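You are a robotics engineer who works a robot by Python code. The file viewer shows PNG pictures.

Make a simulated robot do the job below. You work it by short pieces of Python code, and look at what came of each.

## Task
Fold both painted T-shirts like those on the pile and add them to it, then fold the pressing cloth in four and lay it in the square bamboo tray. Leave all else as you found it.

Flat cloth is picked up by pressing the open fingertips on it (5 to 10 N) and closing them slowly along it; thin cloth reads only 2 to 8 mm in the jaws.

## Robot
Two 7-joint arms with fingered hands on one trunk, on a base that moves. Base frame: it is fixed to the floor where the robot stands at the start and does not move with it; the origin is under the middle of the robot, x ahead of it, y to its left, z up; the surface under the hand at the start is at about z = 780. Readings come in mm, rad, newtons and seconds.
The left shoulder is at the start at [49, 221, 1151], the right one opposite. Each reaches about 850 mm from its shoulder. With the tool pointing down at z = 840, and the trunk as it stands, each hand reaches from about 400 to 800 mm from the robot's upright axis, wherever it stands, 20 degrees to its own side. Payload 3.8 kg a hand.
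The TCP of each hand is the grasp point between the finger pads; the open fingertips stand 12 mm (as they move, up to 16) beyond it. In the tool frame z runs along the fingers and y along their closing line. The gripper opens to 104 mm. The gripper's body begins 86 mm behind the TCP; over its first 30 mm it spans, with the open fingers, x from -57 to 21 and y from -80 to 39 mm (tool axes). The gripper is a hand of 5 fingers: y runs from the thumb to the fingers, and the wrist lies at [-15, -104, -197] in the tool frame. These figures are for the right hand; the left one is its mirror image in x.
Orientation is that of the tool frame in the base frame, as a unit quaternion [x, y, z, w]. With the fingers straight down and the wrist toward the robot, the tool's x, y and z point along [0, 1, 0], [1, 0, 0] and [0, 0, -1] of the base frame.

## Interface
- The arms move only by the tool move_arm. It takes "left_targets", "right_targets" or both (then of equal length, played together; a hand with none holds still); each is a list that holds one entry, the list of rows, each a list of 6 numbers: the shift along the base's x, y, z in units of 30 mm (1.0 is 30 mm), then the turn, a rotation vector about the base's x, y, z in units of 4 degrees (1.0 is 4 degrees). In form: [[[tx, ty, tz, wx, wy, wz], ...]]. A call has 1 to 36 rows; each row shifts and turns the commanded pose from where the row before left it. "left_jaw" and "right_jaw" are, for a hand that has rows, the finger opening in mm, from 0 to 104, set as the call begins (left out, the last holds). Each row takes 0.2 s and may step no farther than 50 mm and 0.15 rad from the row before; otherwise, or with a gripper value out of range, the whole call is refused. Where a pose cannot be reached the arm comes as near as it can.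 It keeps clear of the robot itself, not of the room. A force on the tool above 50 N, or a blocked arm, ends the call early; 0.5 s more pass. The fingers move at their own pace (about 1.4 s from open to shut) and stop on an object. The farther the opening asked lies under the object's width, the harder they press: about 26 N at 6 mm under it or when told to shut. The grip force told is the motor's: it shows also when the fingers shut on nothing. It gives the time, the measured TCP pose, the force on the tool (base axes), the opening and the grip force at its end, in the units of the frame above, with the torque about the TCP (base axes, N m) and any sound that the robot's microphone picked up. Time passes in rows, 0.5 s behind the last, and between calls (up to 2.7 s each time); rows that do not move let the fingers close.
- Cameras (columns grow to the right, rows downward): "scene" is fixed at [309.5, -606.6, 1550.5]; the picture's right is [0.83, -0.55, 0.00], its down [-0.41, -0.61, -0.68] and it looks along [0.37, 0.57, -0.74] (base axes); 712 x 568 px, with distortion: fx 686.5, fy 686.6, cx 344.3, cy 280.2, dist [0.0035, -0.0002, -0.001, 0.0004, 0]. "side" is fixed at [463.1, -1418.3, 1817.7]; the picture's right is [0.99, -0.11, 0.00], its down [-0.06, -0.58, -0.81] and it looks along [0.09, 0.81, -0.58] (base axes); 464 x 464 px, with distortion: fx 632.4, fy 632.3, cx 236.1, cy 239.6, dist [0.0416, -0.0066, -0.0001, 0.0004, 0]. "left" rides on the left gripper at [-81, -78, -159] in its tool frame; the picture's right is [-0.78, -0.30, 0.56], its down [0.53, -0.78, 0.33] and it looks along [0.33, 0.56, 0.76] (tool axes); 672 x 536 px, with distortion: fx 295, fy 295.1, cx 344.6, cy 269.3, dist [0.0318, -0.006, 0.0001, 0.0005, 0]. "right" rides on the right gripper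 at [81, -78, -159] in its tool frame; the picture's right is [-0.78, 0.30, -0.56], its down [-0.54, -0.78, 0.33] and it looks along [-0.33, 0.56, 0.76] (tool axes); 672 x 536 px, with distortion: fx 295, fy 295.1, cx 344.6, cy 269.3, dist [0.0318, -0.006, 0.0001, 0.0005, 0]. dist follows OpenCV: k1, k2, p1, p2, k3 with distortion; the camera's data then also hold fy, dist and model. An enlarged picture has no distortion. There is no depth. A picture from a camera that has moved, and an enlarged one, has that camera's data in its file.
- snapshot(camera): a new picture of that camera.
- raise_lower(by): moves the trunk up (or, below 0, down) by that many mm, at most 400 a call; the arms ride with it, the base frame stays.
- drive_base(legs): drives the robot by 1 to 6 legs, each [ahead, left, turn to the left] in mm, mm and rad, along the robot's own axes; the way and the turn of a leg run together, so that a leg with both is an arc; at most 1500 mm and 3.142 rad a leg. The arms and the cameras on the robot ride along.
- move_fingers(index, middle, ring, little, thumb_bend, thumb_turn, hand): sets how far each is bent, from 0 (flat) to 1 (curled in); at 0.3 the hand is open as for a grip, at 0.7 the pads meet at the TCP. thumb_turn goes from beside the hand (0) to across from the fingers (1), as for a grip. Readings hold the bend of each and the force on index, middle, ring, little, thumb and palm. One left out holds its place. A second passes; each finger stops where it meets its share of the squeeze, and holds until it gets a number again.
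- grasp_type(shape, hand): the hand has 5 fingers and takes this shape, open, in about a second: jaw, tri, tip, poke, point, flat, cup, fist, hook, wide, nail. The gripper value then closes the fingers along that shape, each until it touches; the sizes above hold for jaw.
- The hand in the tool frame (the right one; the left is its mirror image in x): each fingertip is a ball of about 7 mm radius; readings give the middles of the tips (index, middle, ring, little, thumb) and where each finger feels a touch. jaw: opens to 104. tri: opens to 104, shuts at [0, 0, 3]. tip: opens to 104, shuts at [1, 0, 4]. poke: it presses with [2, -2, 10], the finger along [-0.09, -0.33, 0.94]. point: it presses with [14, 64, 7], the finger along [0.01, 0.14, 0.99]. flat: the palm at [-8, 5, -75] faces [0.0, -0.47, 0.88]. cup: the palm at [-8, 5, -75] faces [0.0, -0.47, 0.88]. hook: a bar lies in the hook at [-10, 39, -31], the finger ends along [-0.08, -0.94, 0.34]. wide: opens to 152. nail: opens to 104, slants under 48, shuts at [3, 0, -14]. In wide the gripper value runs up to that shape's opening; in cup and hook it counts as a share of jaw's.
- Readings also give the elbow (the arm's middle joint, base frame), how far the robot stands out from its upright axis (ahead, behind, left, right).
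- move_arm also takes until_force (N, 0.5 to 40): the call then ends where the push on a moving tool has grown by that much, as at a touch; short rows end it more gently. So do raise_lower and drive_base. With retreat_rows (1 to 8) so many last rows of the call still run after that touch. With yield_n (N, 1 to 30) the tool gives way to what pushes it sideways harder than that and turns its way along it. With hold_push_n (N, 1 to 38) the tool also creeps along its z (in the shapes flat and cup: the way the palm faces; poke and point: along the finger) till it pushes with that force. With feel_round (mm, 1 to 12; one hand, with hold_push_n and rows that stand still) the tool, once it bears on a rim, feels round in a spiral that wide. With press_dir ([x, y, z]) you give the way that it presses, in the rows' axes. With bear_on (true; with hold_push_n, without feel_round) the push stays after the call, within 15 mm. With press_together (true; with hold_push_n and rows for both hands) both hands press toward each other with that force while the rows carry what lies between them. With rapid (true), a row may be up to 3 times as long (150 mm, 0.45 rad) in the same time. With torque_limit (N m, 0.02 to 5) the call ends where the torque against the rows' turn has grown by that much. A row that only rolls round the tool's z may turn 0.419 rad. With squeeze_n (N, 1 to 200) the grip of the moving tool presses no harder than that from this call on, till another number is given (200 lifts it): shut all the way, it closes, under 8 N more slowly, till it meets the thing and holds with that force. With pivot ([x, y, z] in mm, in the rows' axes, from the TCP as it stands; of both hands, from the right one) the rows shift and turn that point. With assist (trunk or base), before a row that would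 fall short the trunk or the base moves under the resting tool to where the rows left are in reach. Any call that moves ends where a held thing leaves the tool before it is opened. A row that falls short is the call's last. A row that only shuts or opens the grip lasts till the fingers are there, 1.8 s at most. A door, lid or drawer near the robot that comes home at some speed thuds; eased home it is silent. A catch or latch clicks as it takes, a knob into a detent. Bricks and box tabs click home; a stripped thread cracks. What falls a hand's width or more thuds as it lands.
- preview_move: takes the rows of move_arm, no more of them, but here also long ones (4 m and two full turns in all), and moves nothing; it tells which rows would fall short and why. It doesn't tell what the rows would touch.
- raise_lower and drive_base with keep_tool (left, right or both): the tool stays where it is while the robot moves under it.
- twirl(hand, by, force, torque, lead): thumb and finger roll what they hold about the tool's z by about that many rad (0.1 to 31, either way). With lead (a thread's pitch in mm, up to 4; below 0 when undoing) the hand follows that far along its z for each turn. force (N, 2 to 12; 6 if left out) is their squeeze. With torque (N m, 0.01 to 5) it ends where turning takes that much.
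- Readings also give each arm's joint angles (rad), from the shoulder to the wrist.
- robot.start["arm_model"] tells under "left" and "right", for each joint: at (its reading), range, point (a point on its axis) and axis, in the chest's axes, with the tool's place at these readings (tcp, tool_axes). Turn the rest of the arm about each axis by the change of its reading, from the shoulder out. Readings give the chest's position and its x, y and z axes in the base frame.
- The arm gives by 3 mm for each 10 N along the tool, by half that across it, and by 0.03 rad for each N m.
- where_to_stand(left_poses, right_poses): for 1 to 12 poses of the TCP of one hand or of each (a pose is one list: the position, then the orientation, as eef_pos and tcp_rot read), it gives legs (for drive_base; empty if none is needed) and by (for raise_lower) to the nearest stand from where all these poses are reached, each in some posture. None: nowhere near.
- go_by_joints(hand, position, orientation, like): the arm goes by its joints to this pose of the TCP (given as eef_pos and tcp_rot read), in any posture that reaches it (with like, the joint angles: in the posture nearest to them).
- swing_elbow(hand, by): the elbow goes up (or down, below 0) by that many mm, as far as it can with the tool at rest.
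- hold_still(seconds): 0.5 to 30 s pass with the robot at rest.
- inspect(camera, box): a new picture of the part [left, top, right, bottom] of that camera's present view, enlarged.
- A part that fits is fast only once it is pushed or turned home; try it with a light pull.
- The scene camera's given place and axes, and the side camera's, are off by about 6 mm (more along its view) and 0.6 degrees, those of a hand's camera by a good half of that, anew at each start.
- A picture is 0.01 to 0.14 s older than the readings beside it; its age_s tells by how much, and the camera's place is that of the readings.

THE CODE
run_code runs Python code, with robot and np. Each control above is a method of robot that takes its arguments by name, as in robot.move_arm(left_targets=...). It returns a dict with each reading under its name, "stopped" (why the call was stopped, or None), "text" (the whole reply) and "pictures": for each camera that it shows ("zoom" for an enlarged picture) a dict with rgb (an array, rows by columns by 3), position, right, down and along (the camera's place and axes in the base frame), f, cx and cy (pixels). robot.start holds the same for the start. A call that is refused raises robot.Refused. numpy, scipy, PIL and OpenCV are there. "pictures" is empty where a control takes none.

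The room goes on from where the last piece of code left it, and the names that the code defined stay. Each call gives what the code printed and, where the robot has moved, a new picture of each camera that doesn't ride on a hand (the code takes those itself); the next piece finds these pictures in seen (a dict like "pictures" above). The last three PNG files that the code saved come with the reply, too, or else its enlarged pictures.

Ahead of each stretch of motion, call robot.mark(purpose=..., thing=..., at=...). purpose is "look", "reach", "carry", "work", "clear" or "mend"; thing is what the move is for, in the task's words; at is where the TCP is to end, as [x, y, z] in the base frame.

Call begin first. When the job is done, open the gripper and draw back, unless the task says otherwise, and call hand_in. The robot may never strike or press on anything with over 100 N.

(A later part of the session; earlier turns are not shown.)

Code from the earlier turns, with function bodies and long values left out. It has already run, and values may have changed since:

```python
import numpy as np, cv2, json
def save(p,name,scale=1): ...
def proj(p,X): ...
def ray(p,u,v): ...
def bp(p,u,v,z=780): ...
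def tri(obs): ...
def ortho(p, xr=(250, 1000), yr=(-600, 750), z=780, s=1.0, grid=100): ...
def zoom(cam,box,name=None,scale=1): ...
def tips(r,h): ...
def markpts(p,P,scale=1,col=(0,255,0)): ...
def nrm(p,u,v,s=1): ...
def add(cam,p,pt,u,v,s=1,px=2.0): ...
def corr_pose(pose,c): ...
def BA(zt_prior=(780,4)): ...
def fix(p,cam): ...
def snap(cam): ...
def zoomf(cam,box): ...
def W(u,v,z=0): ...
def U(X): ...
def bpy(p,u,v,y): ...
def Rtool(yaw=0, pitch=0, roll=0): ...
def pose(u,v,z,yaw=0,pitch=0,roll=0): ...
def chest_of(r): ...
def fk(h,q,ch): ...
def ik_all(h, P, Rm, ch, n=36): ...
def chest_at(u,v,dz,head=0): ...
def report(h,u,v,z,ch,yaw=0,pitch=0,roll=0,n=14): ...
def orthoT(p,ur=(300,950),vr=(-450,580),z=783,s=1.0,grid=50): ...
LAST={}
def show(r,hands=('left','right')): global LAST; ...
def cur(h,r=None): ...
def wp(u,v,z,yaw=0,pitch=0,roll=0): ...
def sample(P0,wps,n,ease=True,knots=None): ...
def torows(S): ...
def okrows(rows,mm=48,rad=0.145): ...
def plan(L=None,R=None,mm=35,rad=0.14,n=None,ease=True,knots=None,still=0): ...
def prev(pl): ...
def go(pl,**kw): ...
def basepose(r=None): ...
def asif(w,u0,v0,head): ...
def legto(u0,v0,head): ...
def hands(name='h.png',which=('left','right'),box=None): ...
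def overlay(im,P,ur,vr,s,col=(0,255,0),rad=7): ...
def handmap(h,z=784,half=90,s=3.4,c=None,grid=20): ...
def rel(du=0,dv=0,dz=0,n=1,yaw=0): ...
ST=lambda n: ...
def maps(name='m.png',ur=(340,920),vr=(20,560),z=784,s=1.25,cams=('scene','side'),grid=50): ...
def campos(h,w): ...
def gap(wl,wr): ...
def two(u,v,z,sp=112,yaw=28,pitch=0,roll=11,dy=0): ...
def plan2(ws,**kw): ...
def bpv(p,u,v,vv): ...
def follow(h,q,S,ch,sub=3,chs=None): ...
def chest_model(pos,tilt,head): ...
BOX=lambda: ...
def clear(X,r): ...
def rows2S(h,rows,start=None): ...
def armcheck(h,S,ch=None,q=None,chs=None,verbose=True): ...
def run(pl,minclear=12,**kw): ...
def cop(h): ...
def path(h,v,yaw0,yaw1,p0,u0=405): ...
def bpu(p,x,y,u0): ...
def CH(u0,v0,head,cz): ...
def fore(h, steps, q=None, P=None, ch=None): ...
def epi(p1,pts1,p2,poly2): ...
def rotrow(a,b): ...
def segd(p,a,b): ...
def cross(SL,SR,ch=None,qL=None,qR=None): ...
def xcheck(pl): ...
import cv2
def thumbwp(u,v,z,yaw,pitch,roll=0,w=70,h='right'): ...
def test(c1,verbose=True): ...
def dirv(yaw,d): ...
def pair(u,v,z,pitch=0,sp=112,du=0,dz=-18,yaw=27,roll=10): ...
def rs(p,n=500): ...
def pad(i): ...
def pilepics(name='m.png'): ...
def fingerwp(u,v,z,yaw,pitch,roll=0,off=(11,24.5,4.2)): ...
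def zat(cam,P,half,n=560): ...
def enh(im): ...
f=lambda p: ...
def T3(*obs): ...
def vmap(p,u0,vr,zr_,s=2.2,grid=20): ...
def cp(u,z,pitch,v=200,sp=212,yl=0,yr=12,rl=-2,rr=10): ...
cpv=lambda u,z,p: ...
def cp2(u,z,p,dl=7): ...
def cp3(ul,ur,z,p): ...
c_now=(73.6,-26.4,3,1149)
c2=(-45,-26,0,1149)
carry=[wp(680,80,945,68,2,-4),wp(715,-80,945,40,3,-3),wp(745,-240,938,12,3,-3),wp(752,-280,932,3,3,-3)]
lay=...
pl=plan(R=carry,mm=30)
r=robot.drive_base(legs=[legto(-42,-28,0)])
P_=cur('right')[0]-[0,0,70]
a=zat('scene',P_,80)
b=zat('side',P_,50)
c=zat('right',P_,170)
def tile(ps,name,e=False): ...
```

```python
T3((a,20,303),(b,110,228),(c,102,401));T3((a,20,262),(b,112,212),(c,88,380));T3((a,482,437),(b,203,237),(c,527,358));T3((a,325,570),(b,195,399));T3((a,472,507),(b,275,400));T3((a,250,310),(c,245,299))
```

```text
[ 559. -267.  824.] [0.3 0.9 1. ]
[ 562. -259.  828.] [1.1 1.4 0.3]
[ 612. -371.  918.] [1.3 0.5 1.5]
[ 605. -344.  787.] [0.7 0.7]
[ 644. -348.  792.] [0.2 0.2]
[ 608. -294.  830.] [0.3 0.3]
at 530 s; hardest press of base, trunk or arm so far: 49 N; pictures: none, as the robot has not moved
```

```python
pl=plan(R=[wp(646,-310,930,0,3,-8),wp(648,-309,915,0,3,-12),wp(600,-308,912,0,4,-12),wp(530,-308,906,0,7,-11)],n=12)
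r=run(pl)
P_=cur('right')[0]+W(30,0,-60);a=zat('scene',P_,80);b=zat('side',P_,50);c=zat('right',P_,170)
tile([a,b,c],'h.png')
```

```text
rows 12 | every row is in reach
   right min clearance (180, 'wrist', 'pile', 12) end elbow [ 159. -498. 1150.] q [1.81, 1.13, -1.84, 1.94, 0.77, -1.06, 1.04] max err 0
t 533.2 stopped None
right uvz [ 528.7 -307.5  906. ] yaw -0.2 zaxis [ 0.12 -0.2  -0.97] F [-0.4 -0.4 -0.6] w 0.0 gf 15.1 ff [0.1, 0.0, 0.0, 0.1, 0.0, 0.0]
   elbow [ 157. -498. 1147.] q [1.79, 1.13, -1.82, 1.94, 0.76, -1.07, 1.03] tips [[7.3, 4.9, 4.9], [-11.9, 4.1, 4.6], [-26.7, -0.8, 0.5], [-43.9, 1.8, -12.7], [0.1, -6.9, 2.4]]
tile 712 571
at 533 s; hardest press of base, trunk or arm so far: 49 N; pictures: scene, side, h.png
```

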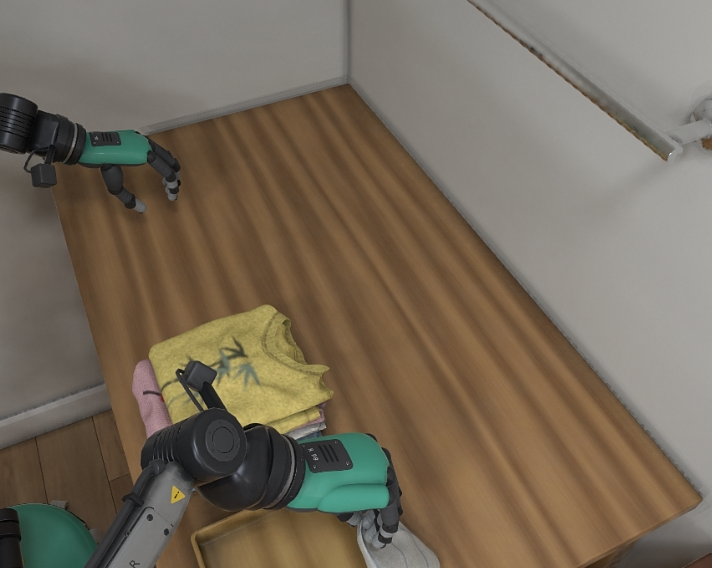

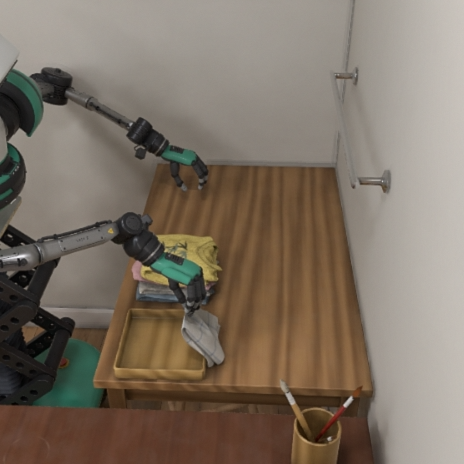

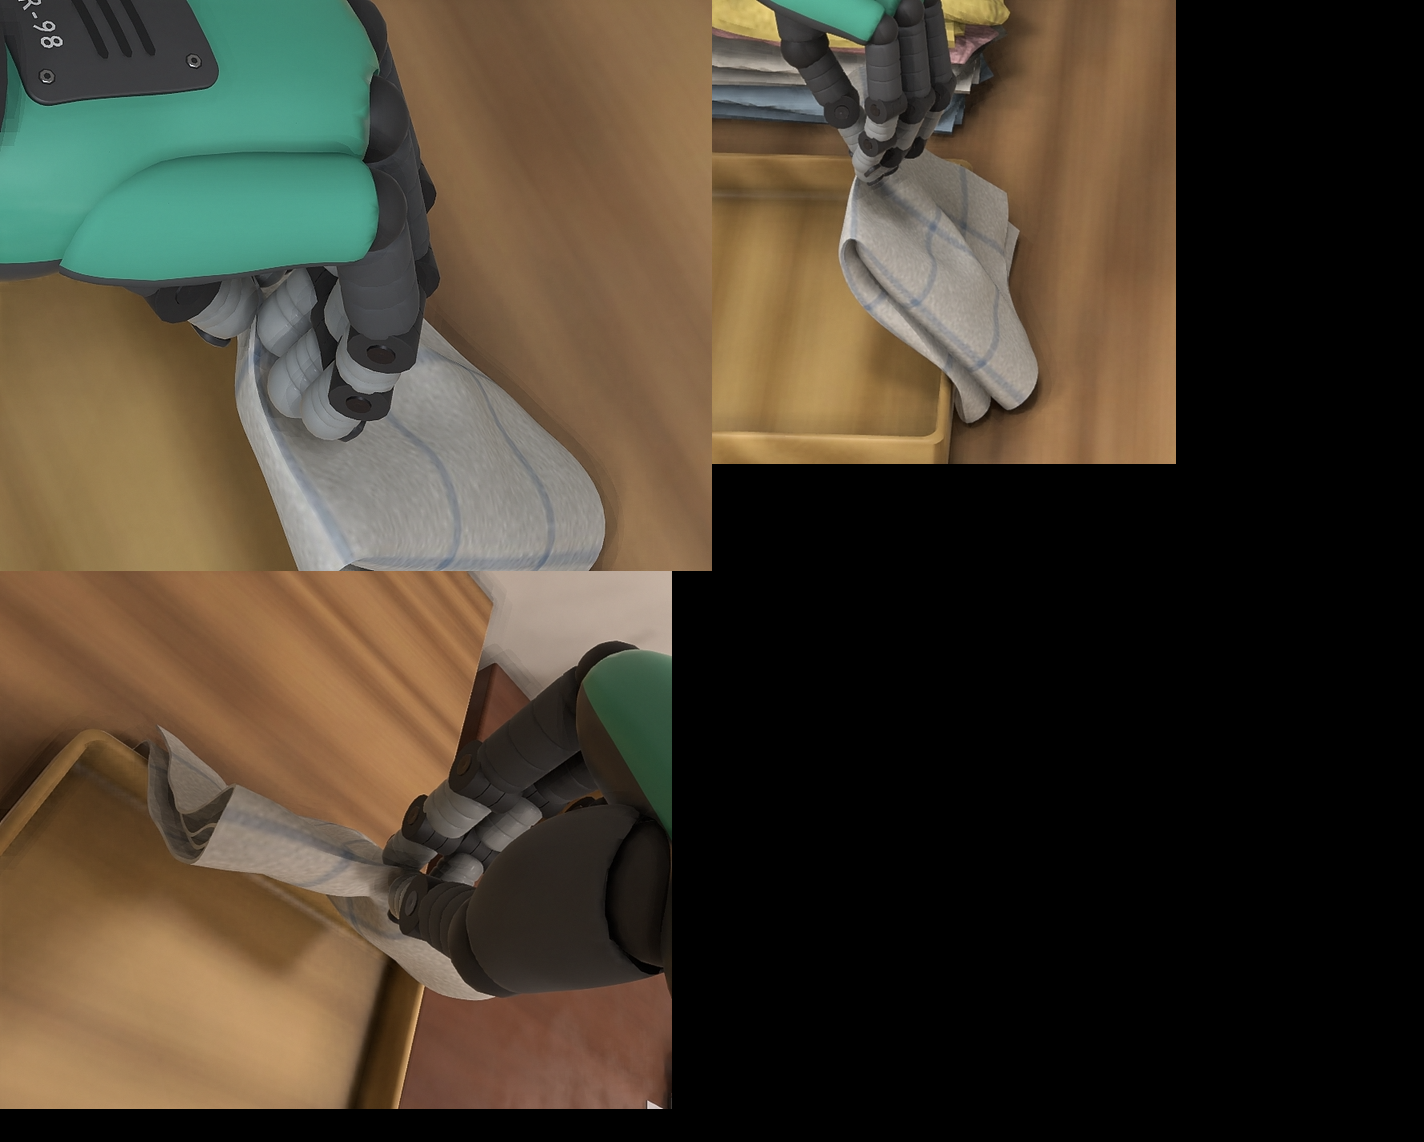

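```python
pl=plan(R=[wp(492,-309,880,0,6,-10),wp(465,-310,849,0,5,-8),wp(440,-311,824,0,4,-6),wp(413,-311,815,0,2,-4)],n=9)
r=run(pl)
P_=W(467,-314,795);b=zoomf('side',[105,285,225,390]);c=zoomf('right',[60,130,420,480])
tile([zoomf('scene',[180,440,440,568]),b,c],'h.png')
save(np.hstack([orthoT(b,(350,590),(-430,-190),795,2.6,20),orthoT(c,(350,590),(-430,-190),795,2.6,20)]),'m.png')
```

```text
rows 9 | every row is in reach
   right min clearance (137, 'wrist', 'pile', 7) end elbow [  82. -528. 1126.] q [1.63, 1.41, -1.93, 2.22, 0.58, -0.93, 1.19] max err 0
t 535.7 stopped None
right uvz [ 414.  -311.4  813.8] yaw 0.1 zaxis [ 0.03 -0.07 -1.  ] F [ 0.1  0.1 -0.3] w 0.0 gf 14.7 ff [0.1, 0.0, 0.0, 0.0, 0.0, 0.0]
   elbow [  83. -532. 1125.] q [1.65, 1.4, -1.95, 2.22, 0.58, -0.92, 1.2] tips [[7.3, 4.9, 4.9], [-11.9, 4.1, 4.6], [-26.7, -0.8, 0.5], [-43.9, 1.8, -12.7], [0.1, -6.9, 2.4]]
tile 712 571
at 536 s; hardest press of base, trunk or arm so far: 49 N; pictures: scene, side, h.png, m.png
```

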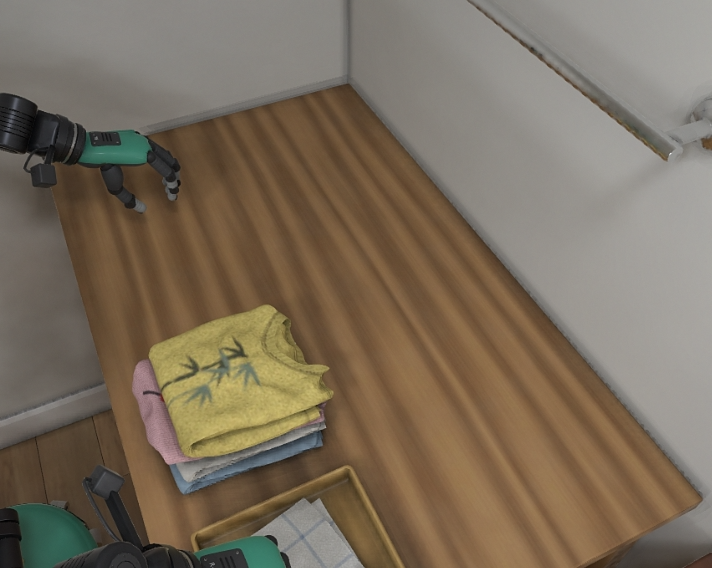

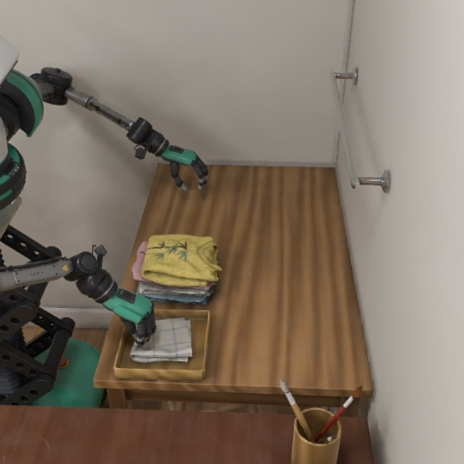

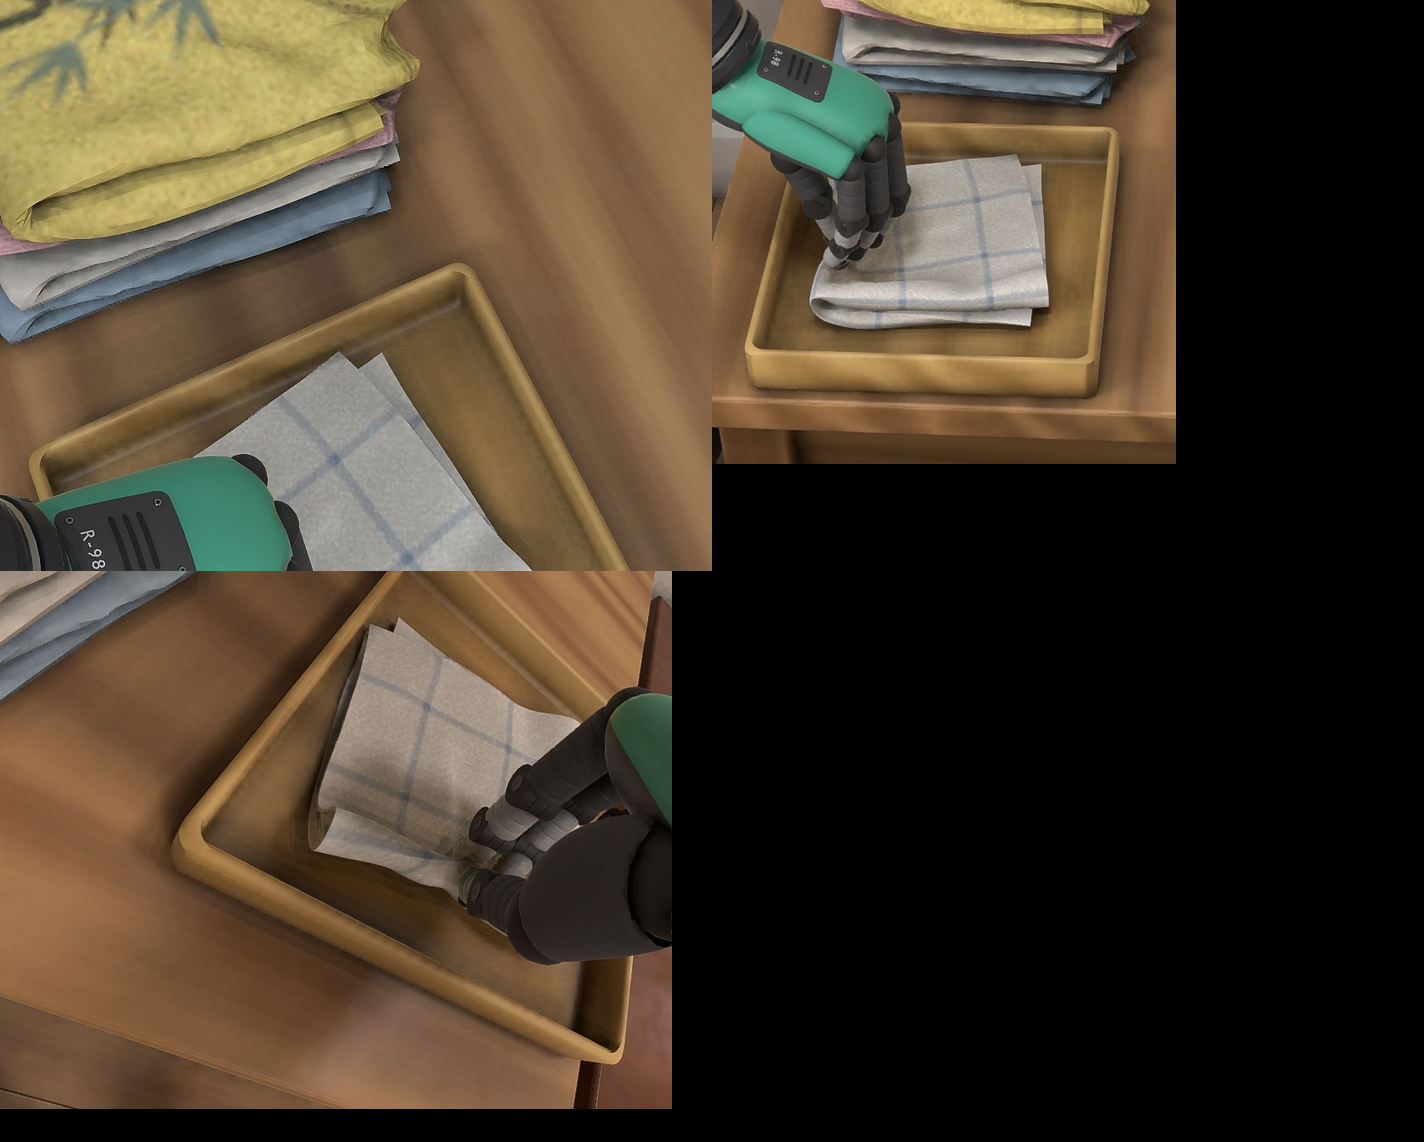

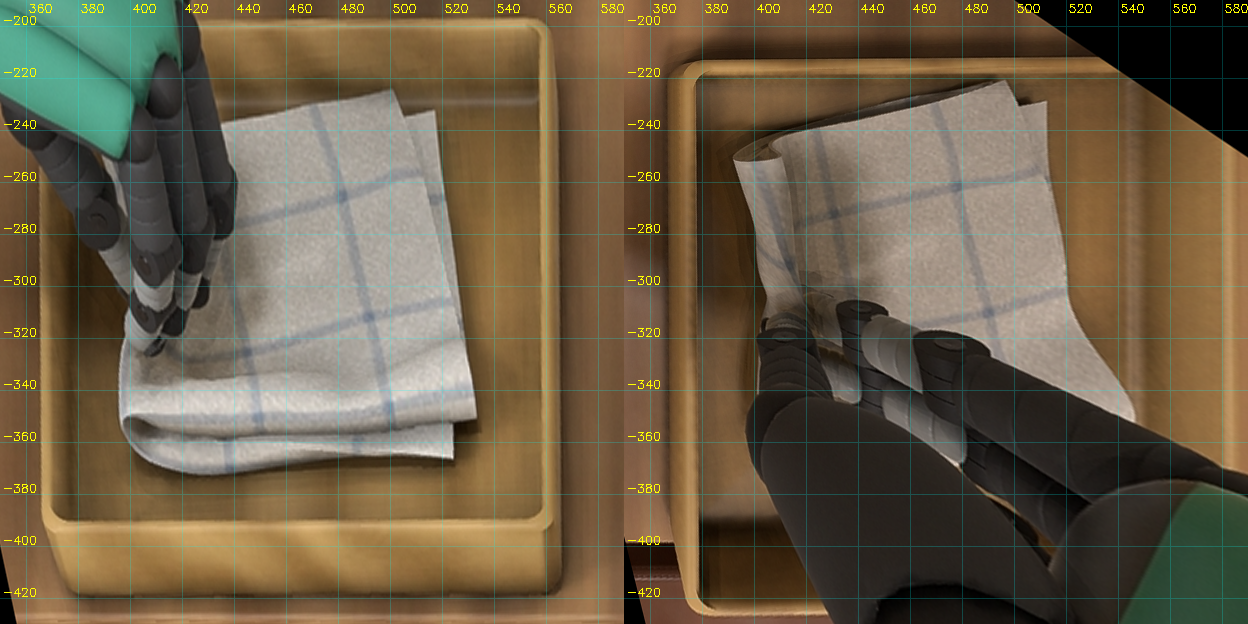

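```python
robot.mark(purpose='clear',thing='pressing cloth',at=list(W(430,-311,960)))
r=robot.move_arm(right_targets=[ST(2)+rel(0,0,14,2)+rel(6,0,36,2)],right_jaw=24);show(r,['right'])
b=zoomf('side',[105,285,225,390]);c=zoomf('right',[60,130,420,480])
tile([b,c],'h.png')
```

```text
t 537.9 stopped None
right uvz [ 418.5 -311.3  863.3] yaw -0.0 zaxis [ 0.03 -0.07 -1.  ] F [0.1 0.  0.4] w 24.6 gf 0.0 ff [0.1, 0.0, 0.1, 0.1, 0.0, 0.1]
   elbow [  74. -531. 1134.] q [1.72, 1.44, -1.86, 2.26, 0.75, -1.0, 1.08] tips [[5.9, 18.7, 3.8], [-11.3, 18.4, 4.3], [-27.2, 18.7, 0.7], [-42.3, 21.5, -12.4], [0.2, -19.5, 3.3]]
tile 672 538
at 538 s; hardest press of base, trunk or arm so far: 49 N; pictures: scene, side, h.png
```

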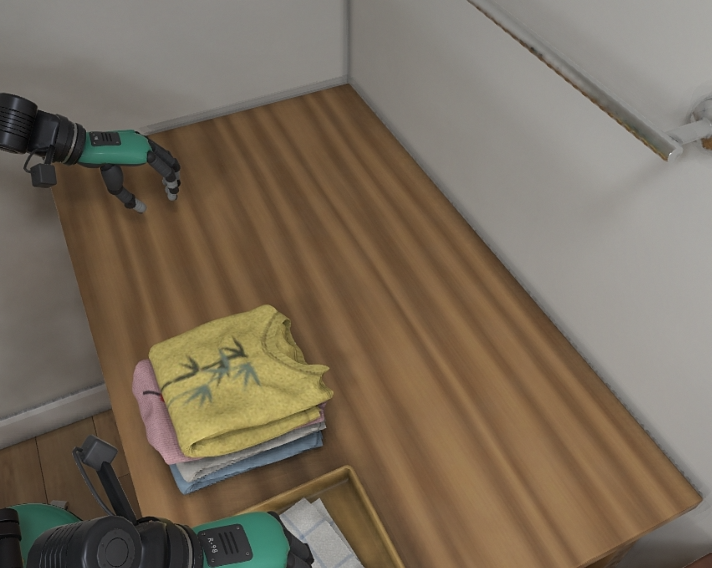

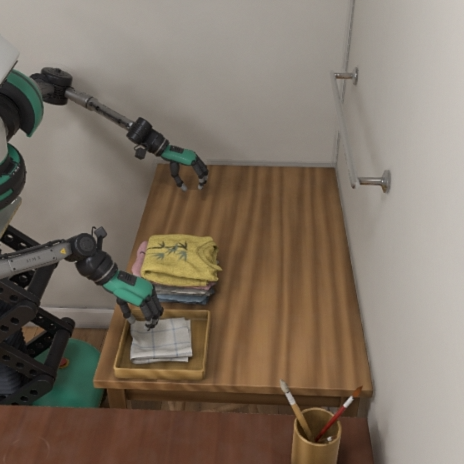

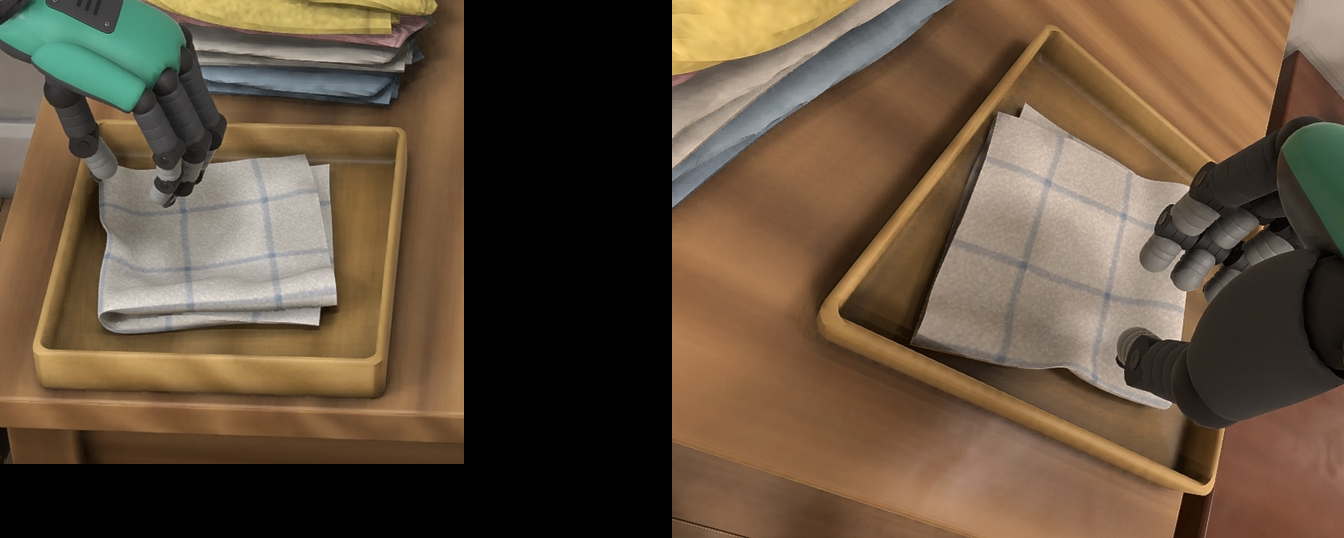

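```python
pl=plan(L=[wp(480,262,975,-3,18,0)],R=[wp(440,-315,1010,0,14,-2)],mm=35)
robot.mark(purpose='clear',thing='pressing cloth and T-shirts',at=list(W(440,-315,1010)))
r=run(pl,left_jaw=80,right_jaw=80)
tile([zoomf('scene',[115,285,365,500]),zoomf('side',[105,222,235,390]),zoomf('right',[0,90,420,480]),zoomf('left',[420,100,672,420])],'h.png')
maps('m.png',ur=(340,610),vr=(-190,40),z=866,s=2.4,grid=20,cams=('scene','right'))
```

```text
rows 6 | every row is in reach
   left min clearance (24, 'elbow', 'left wall', 3) end elbow [  59.  480. 1087.] q [0.55, 1.36, -0.39, 2.23, 0.77, -0.99, 0.84] max err 0
   right min clearance (188, 'wrist', 'pile', 1) end elbow [  42. -537. 1148.] q [1.93, 1.56, -1.66, 2.35, 0.94, -1.08, 0.95] max err 0
t 539.6 stopped None
left uvz [481.6 260.2 976. ] yaw -3.0 zaxis [ 0.31 -0.02 -0.95] F [-0.6  1.1  0.3] w 79.9 gf 0.0 ff [0.1, 0.0, 0.1, 0.0, 0.0, 0.0]
   elbow [  60.  480. 1084.] q [0.56, 1.34, -0.38, 2.23, 0.77, -1.0, 0.83] tips [[-5.2, 47.2, 3.9], [10.8, 47.4, 4.0], [27.4, 46.9, 0.1], [42.0, 44.4, -13.2], [0.6, -47.8, 2.9]]
right uvz [ 440.7 -314.3 1011.1] yaw 0.1 zaxis [ 0.24 -0.04 -0.97] F [ 0.1 -0.3  1. ] w 80.0 gf 0.0 ff [0.0, 0.0, 0.0, 0.0, 0.1, 0.1]
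   elbow [  44. -540. 1148.] q [1.87, 1.56, -1.6, 2.35, 0.95, -1.09, 0.95] tips [[5.5, 46.4, 3.9], [-10.9, 47.2, 4.7], [-27.5, 46.5, 1.0], [-42.9, 48.4, -14.9], [-0.3, -48.3, 2.5]]
tile 712 571
at 540 s; hardest press of base, trunk or arm so far: 49 N; pictures: scene, side, h.png, m.png
```

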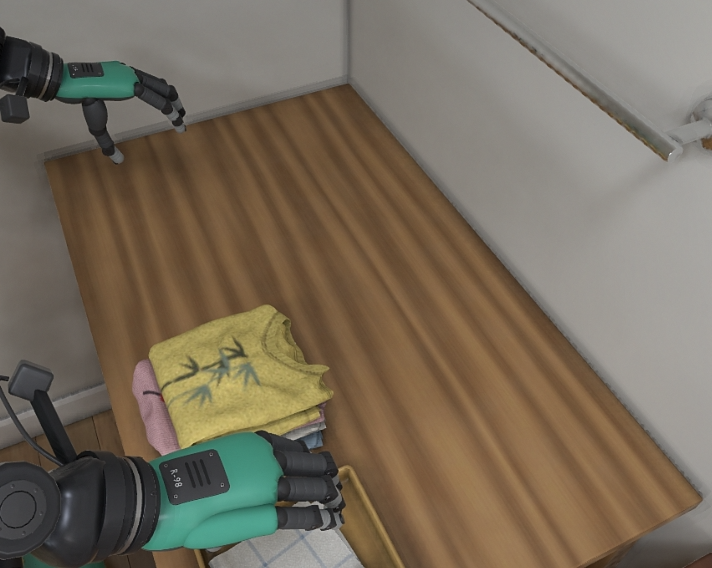

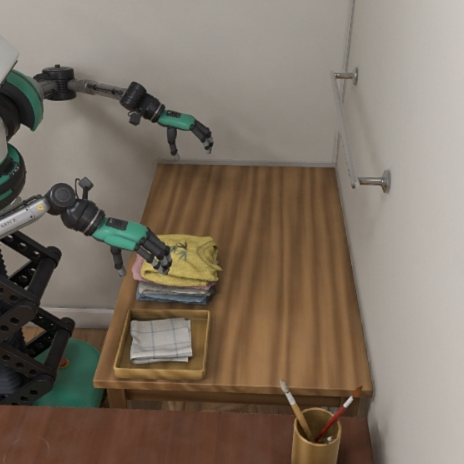

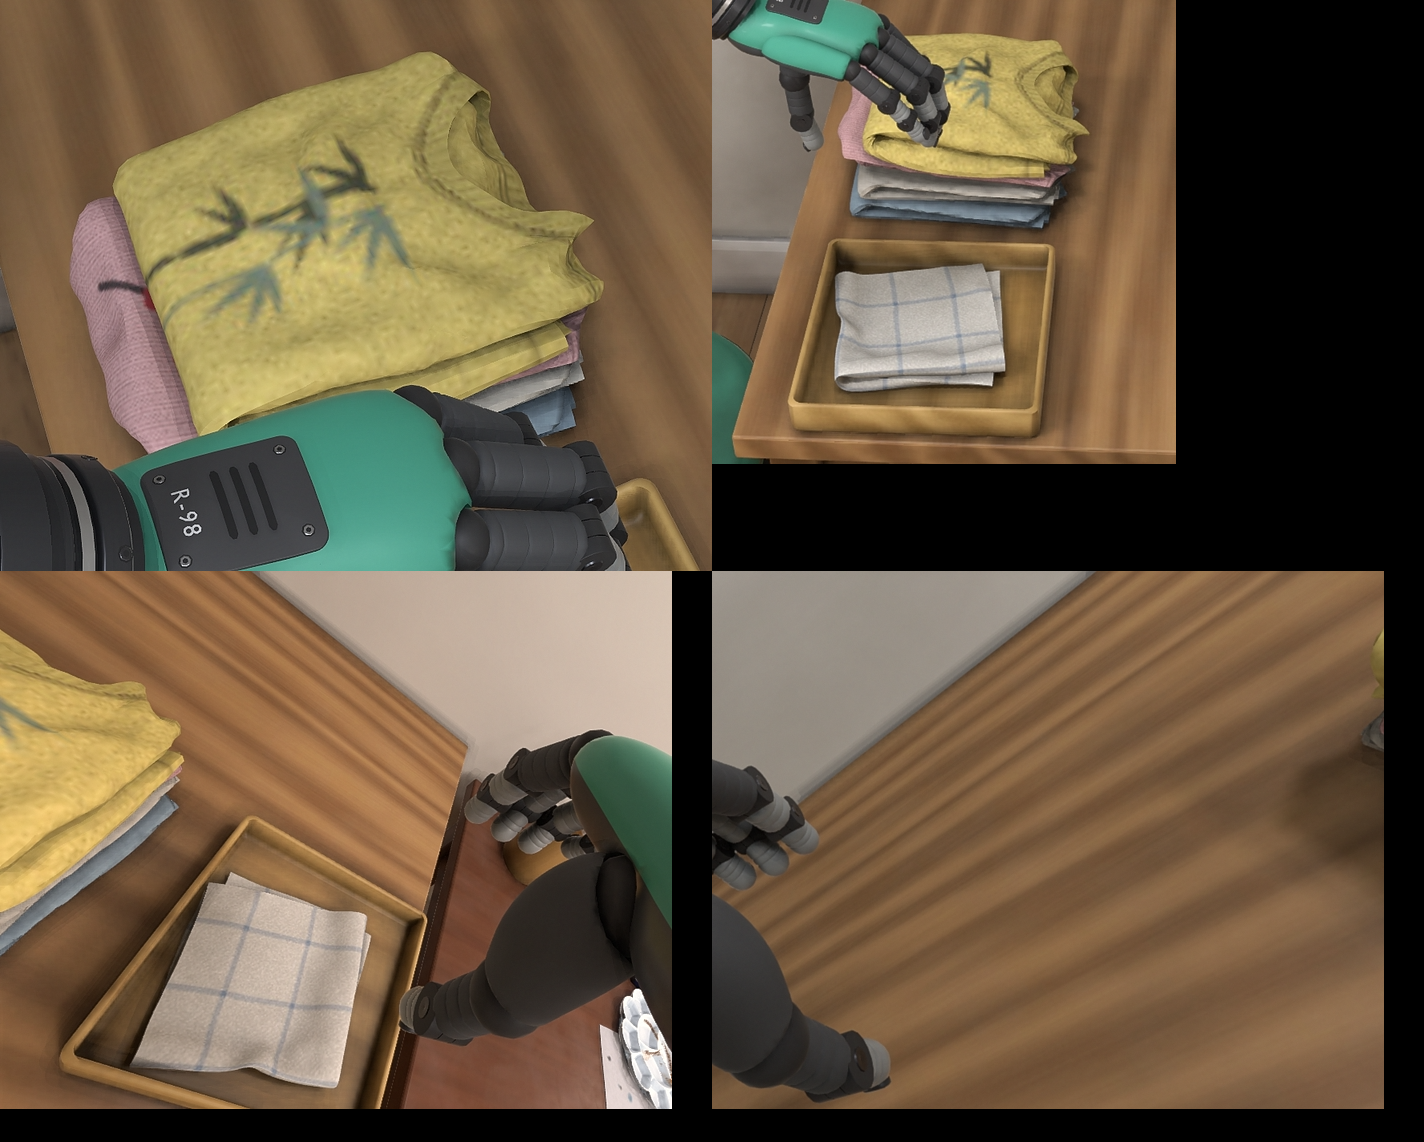

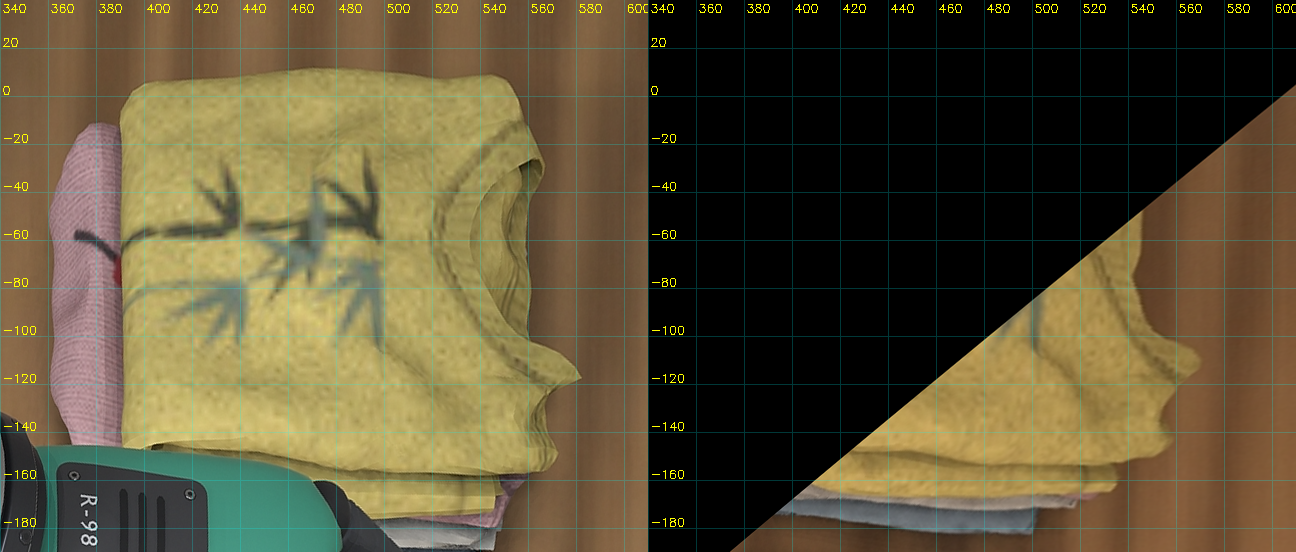

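```python
S_=robot.start['pictures'];n1=snap('scene');n2=snap('side')
f=lambda im:cv2.resize(im,(568,568))
save(np.vstack([np.hstack([S_['scene']['rgb'],f(S_['side']['rgb'])]),np.hstack([n1['rgb'],f(n2['rgb'])])]),'h.png')
save(np.hstack([orthoT(p,(340,600),(-430,-190),815,2.2,20) for p in(dict(n2,rgb=S_['side']['rgb']),n2)]),'m.png')
print(LAST['hardest press of base, trunk or arm so far'],LAST['stops so far'])
```

```text
49 N 1
at 540 s; hardest press of base, trunk or arm so far: 49 N; pictures: h.png, m.png
```

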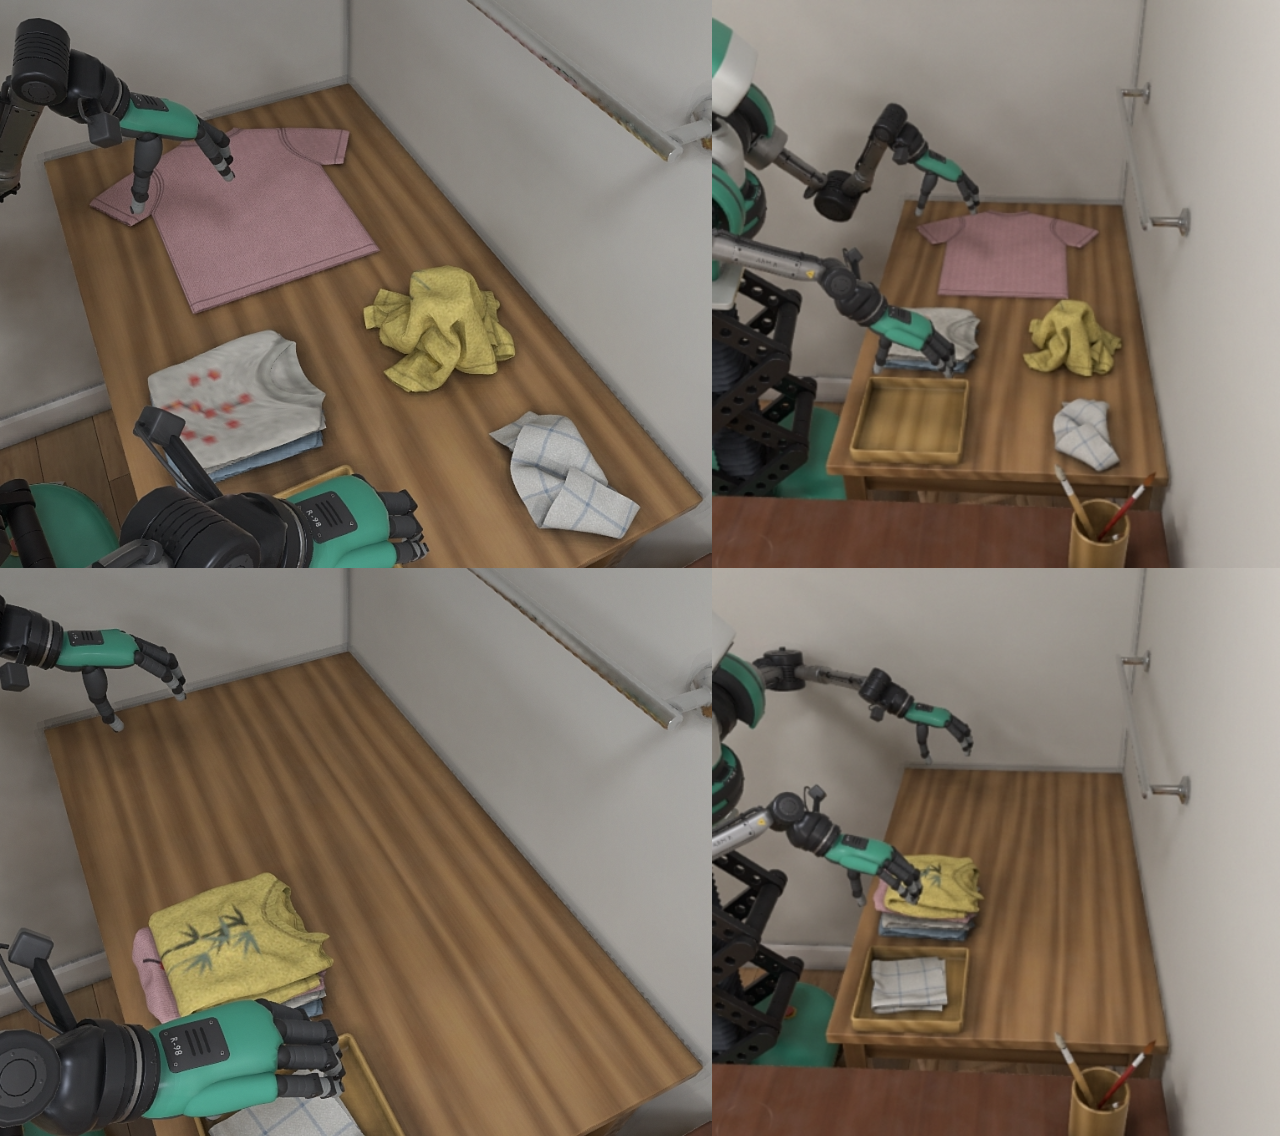

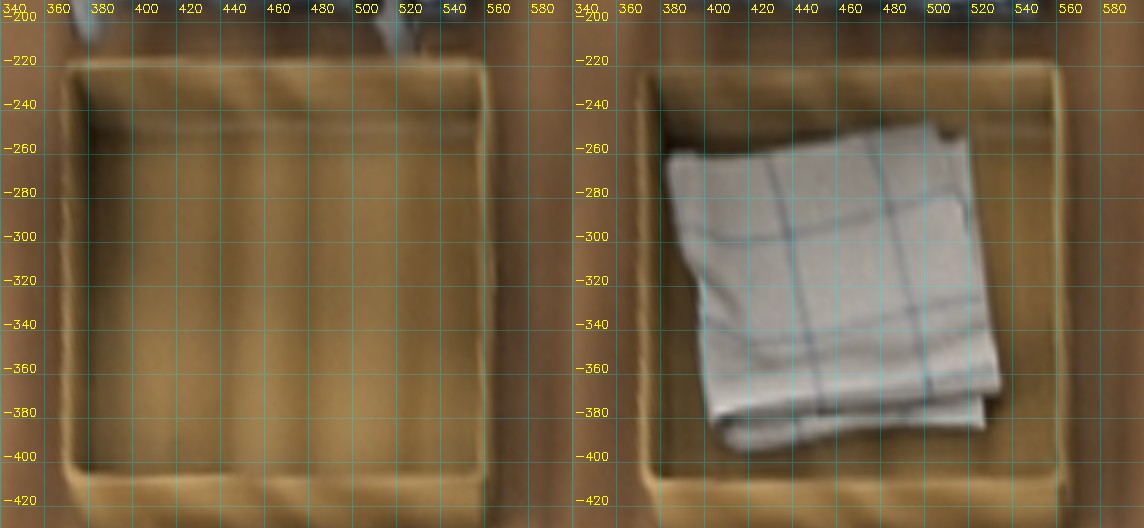

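Request:
hand_in()

```text
Handed in.
```

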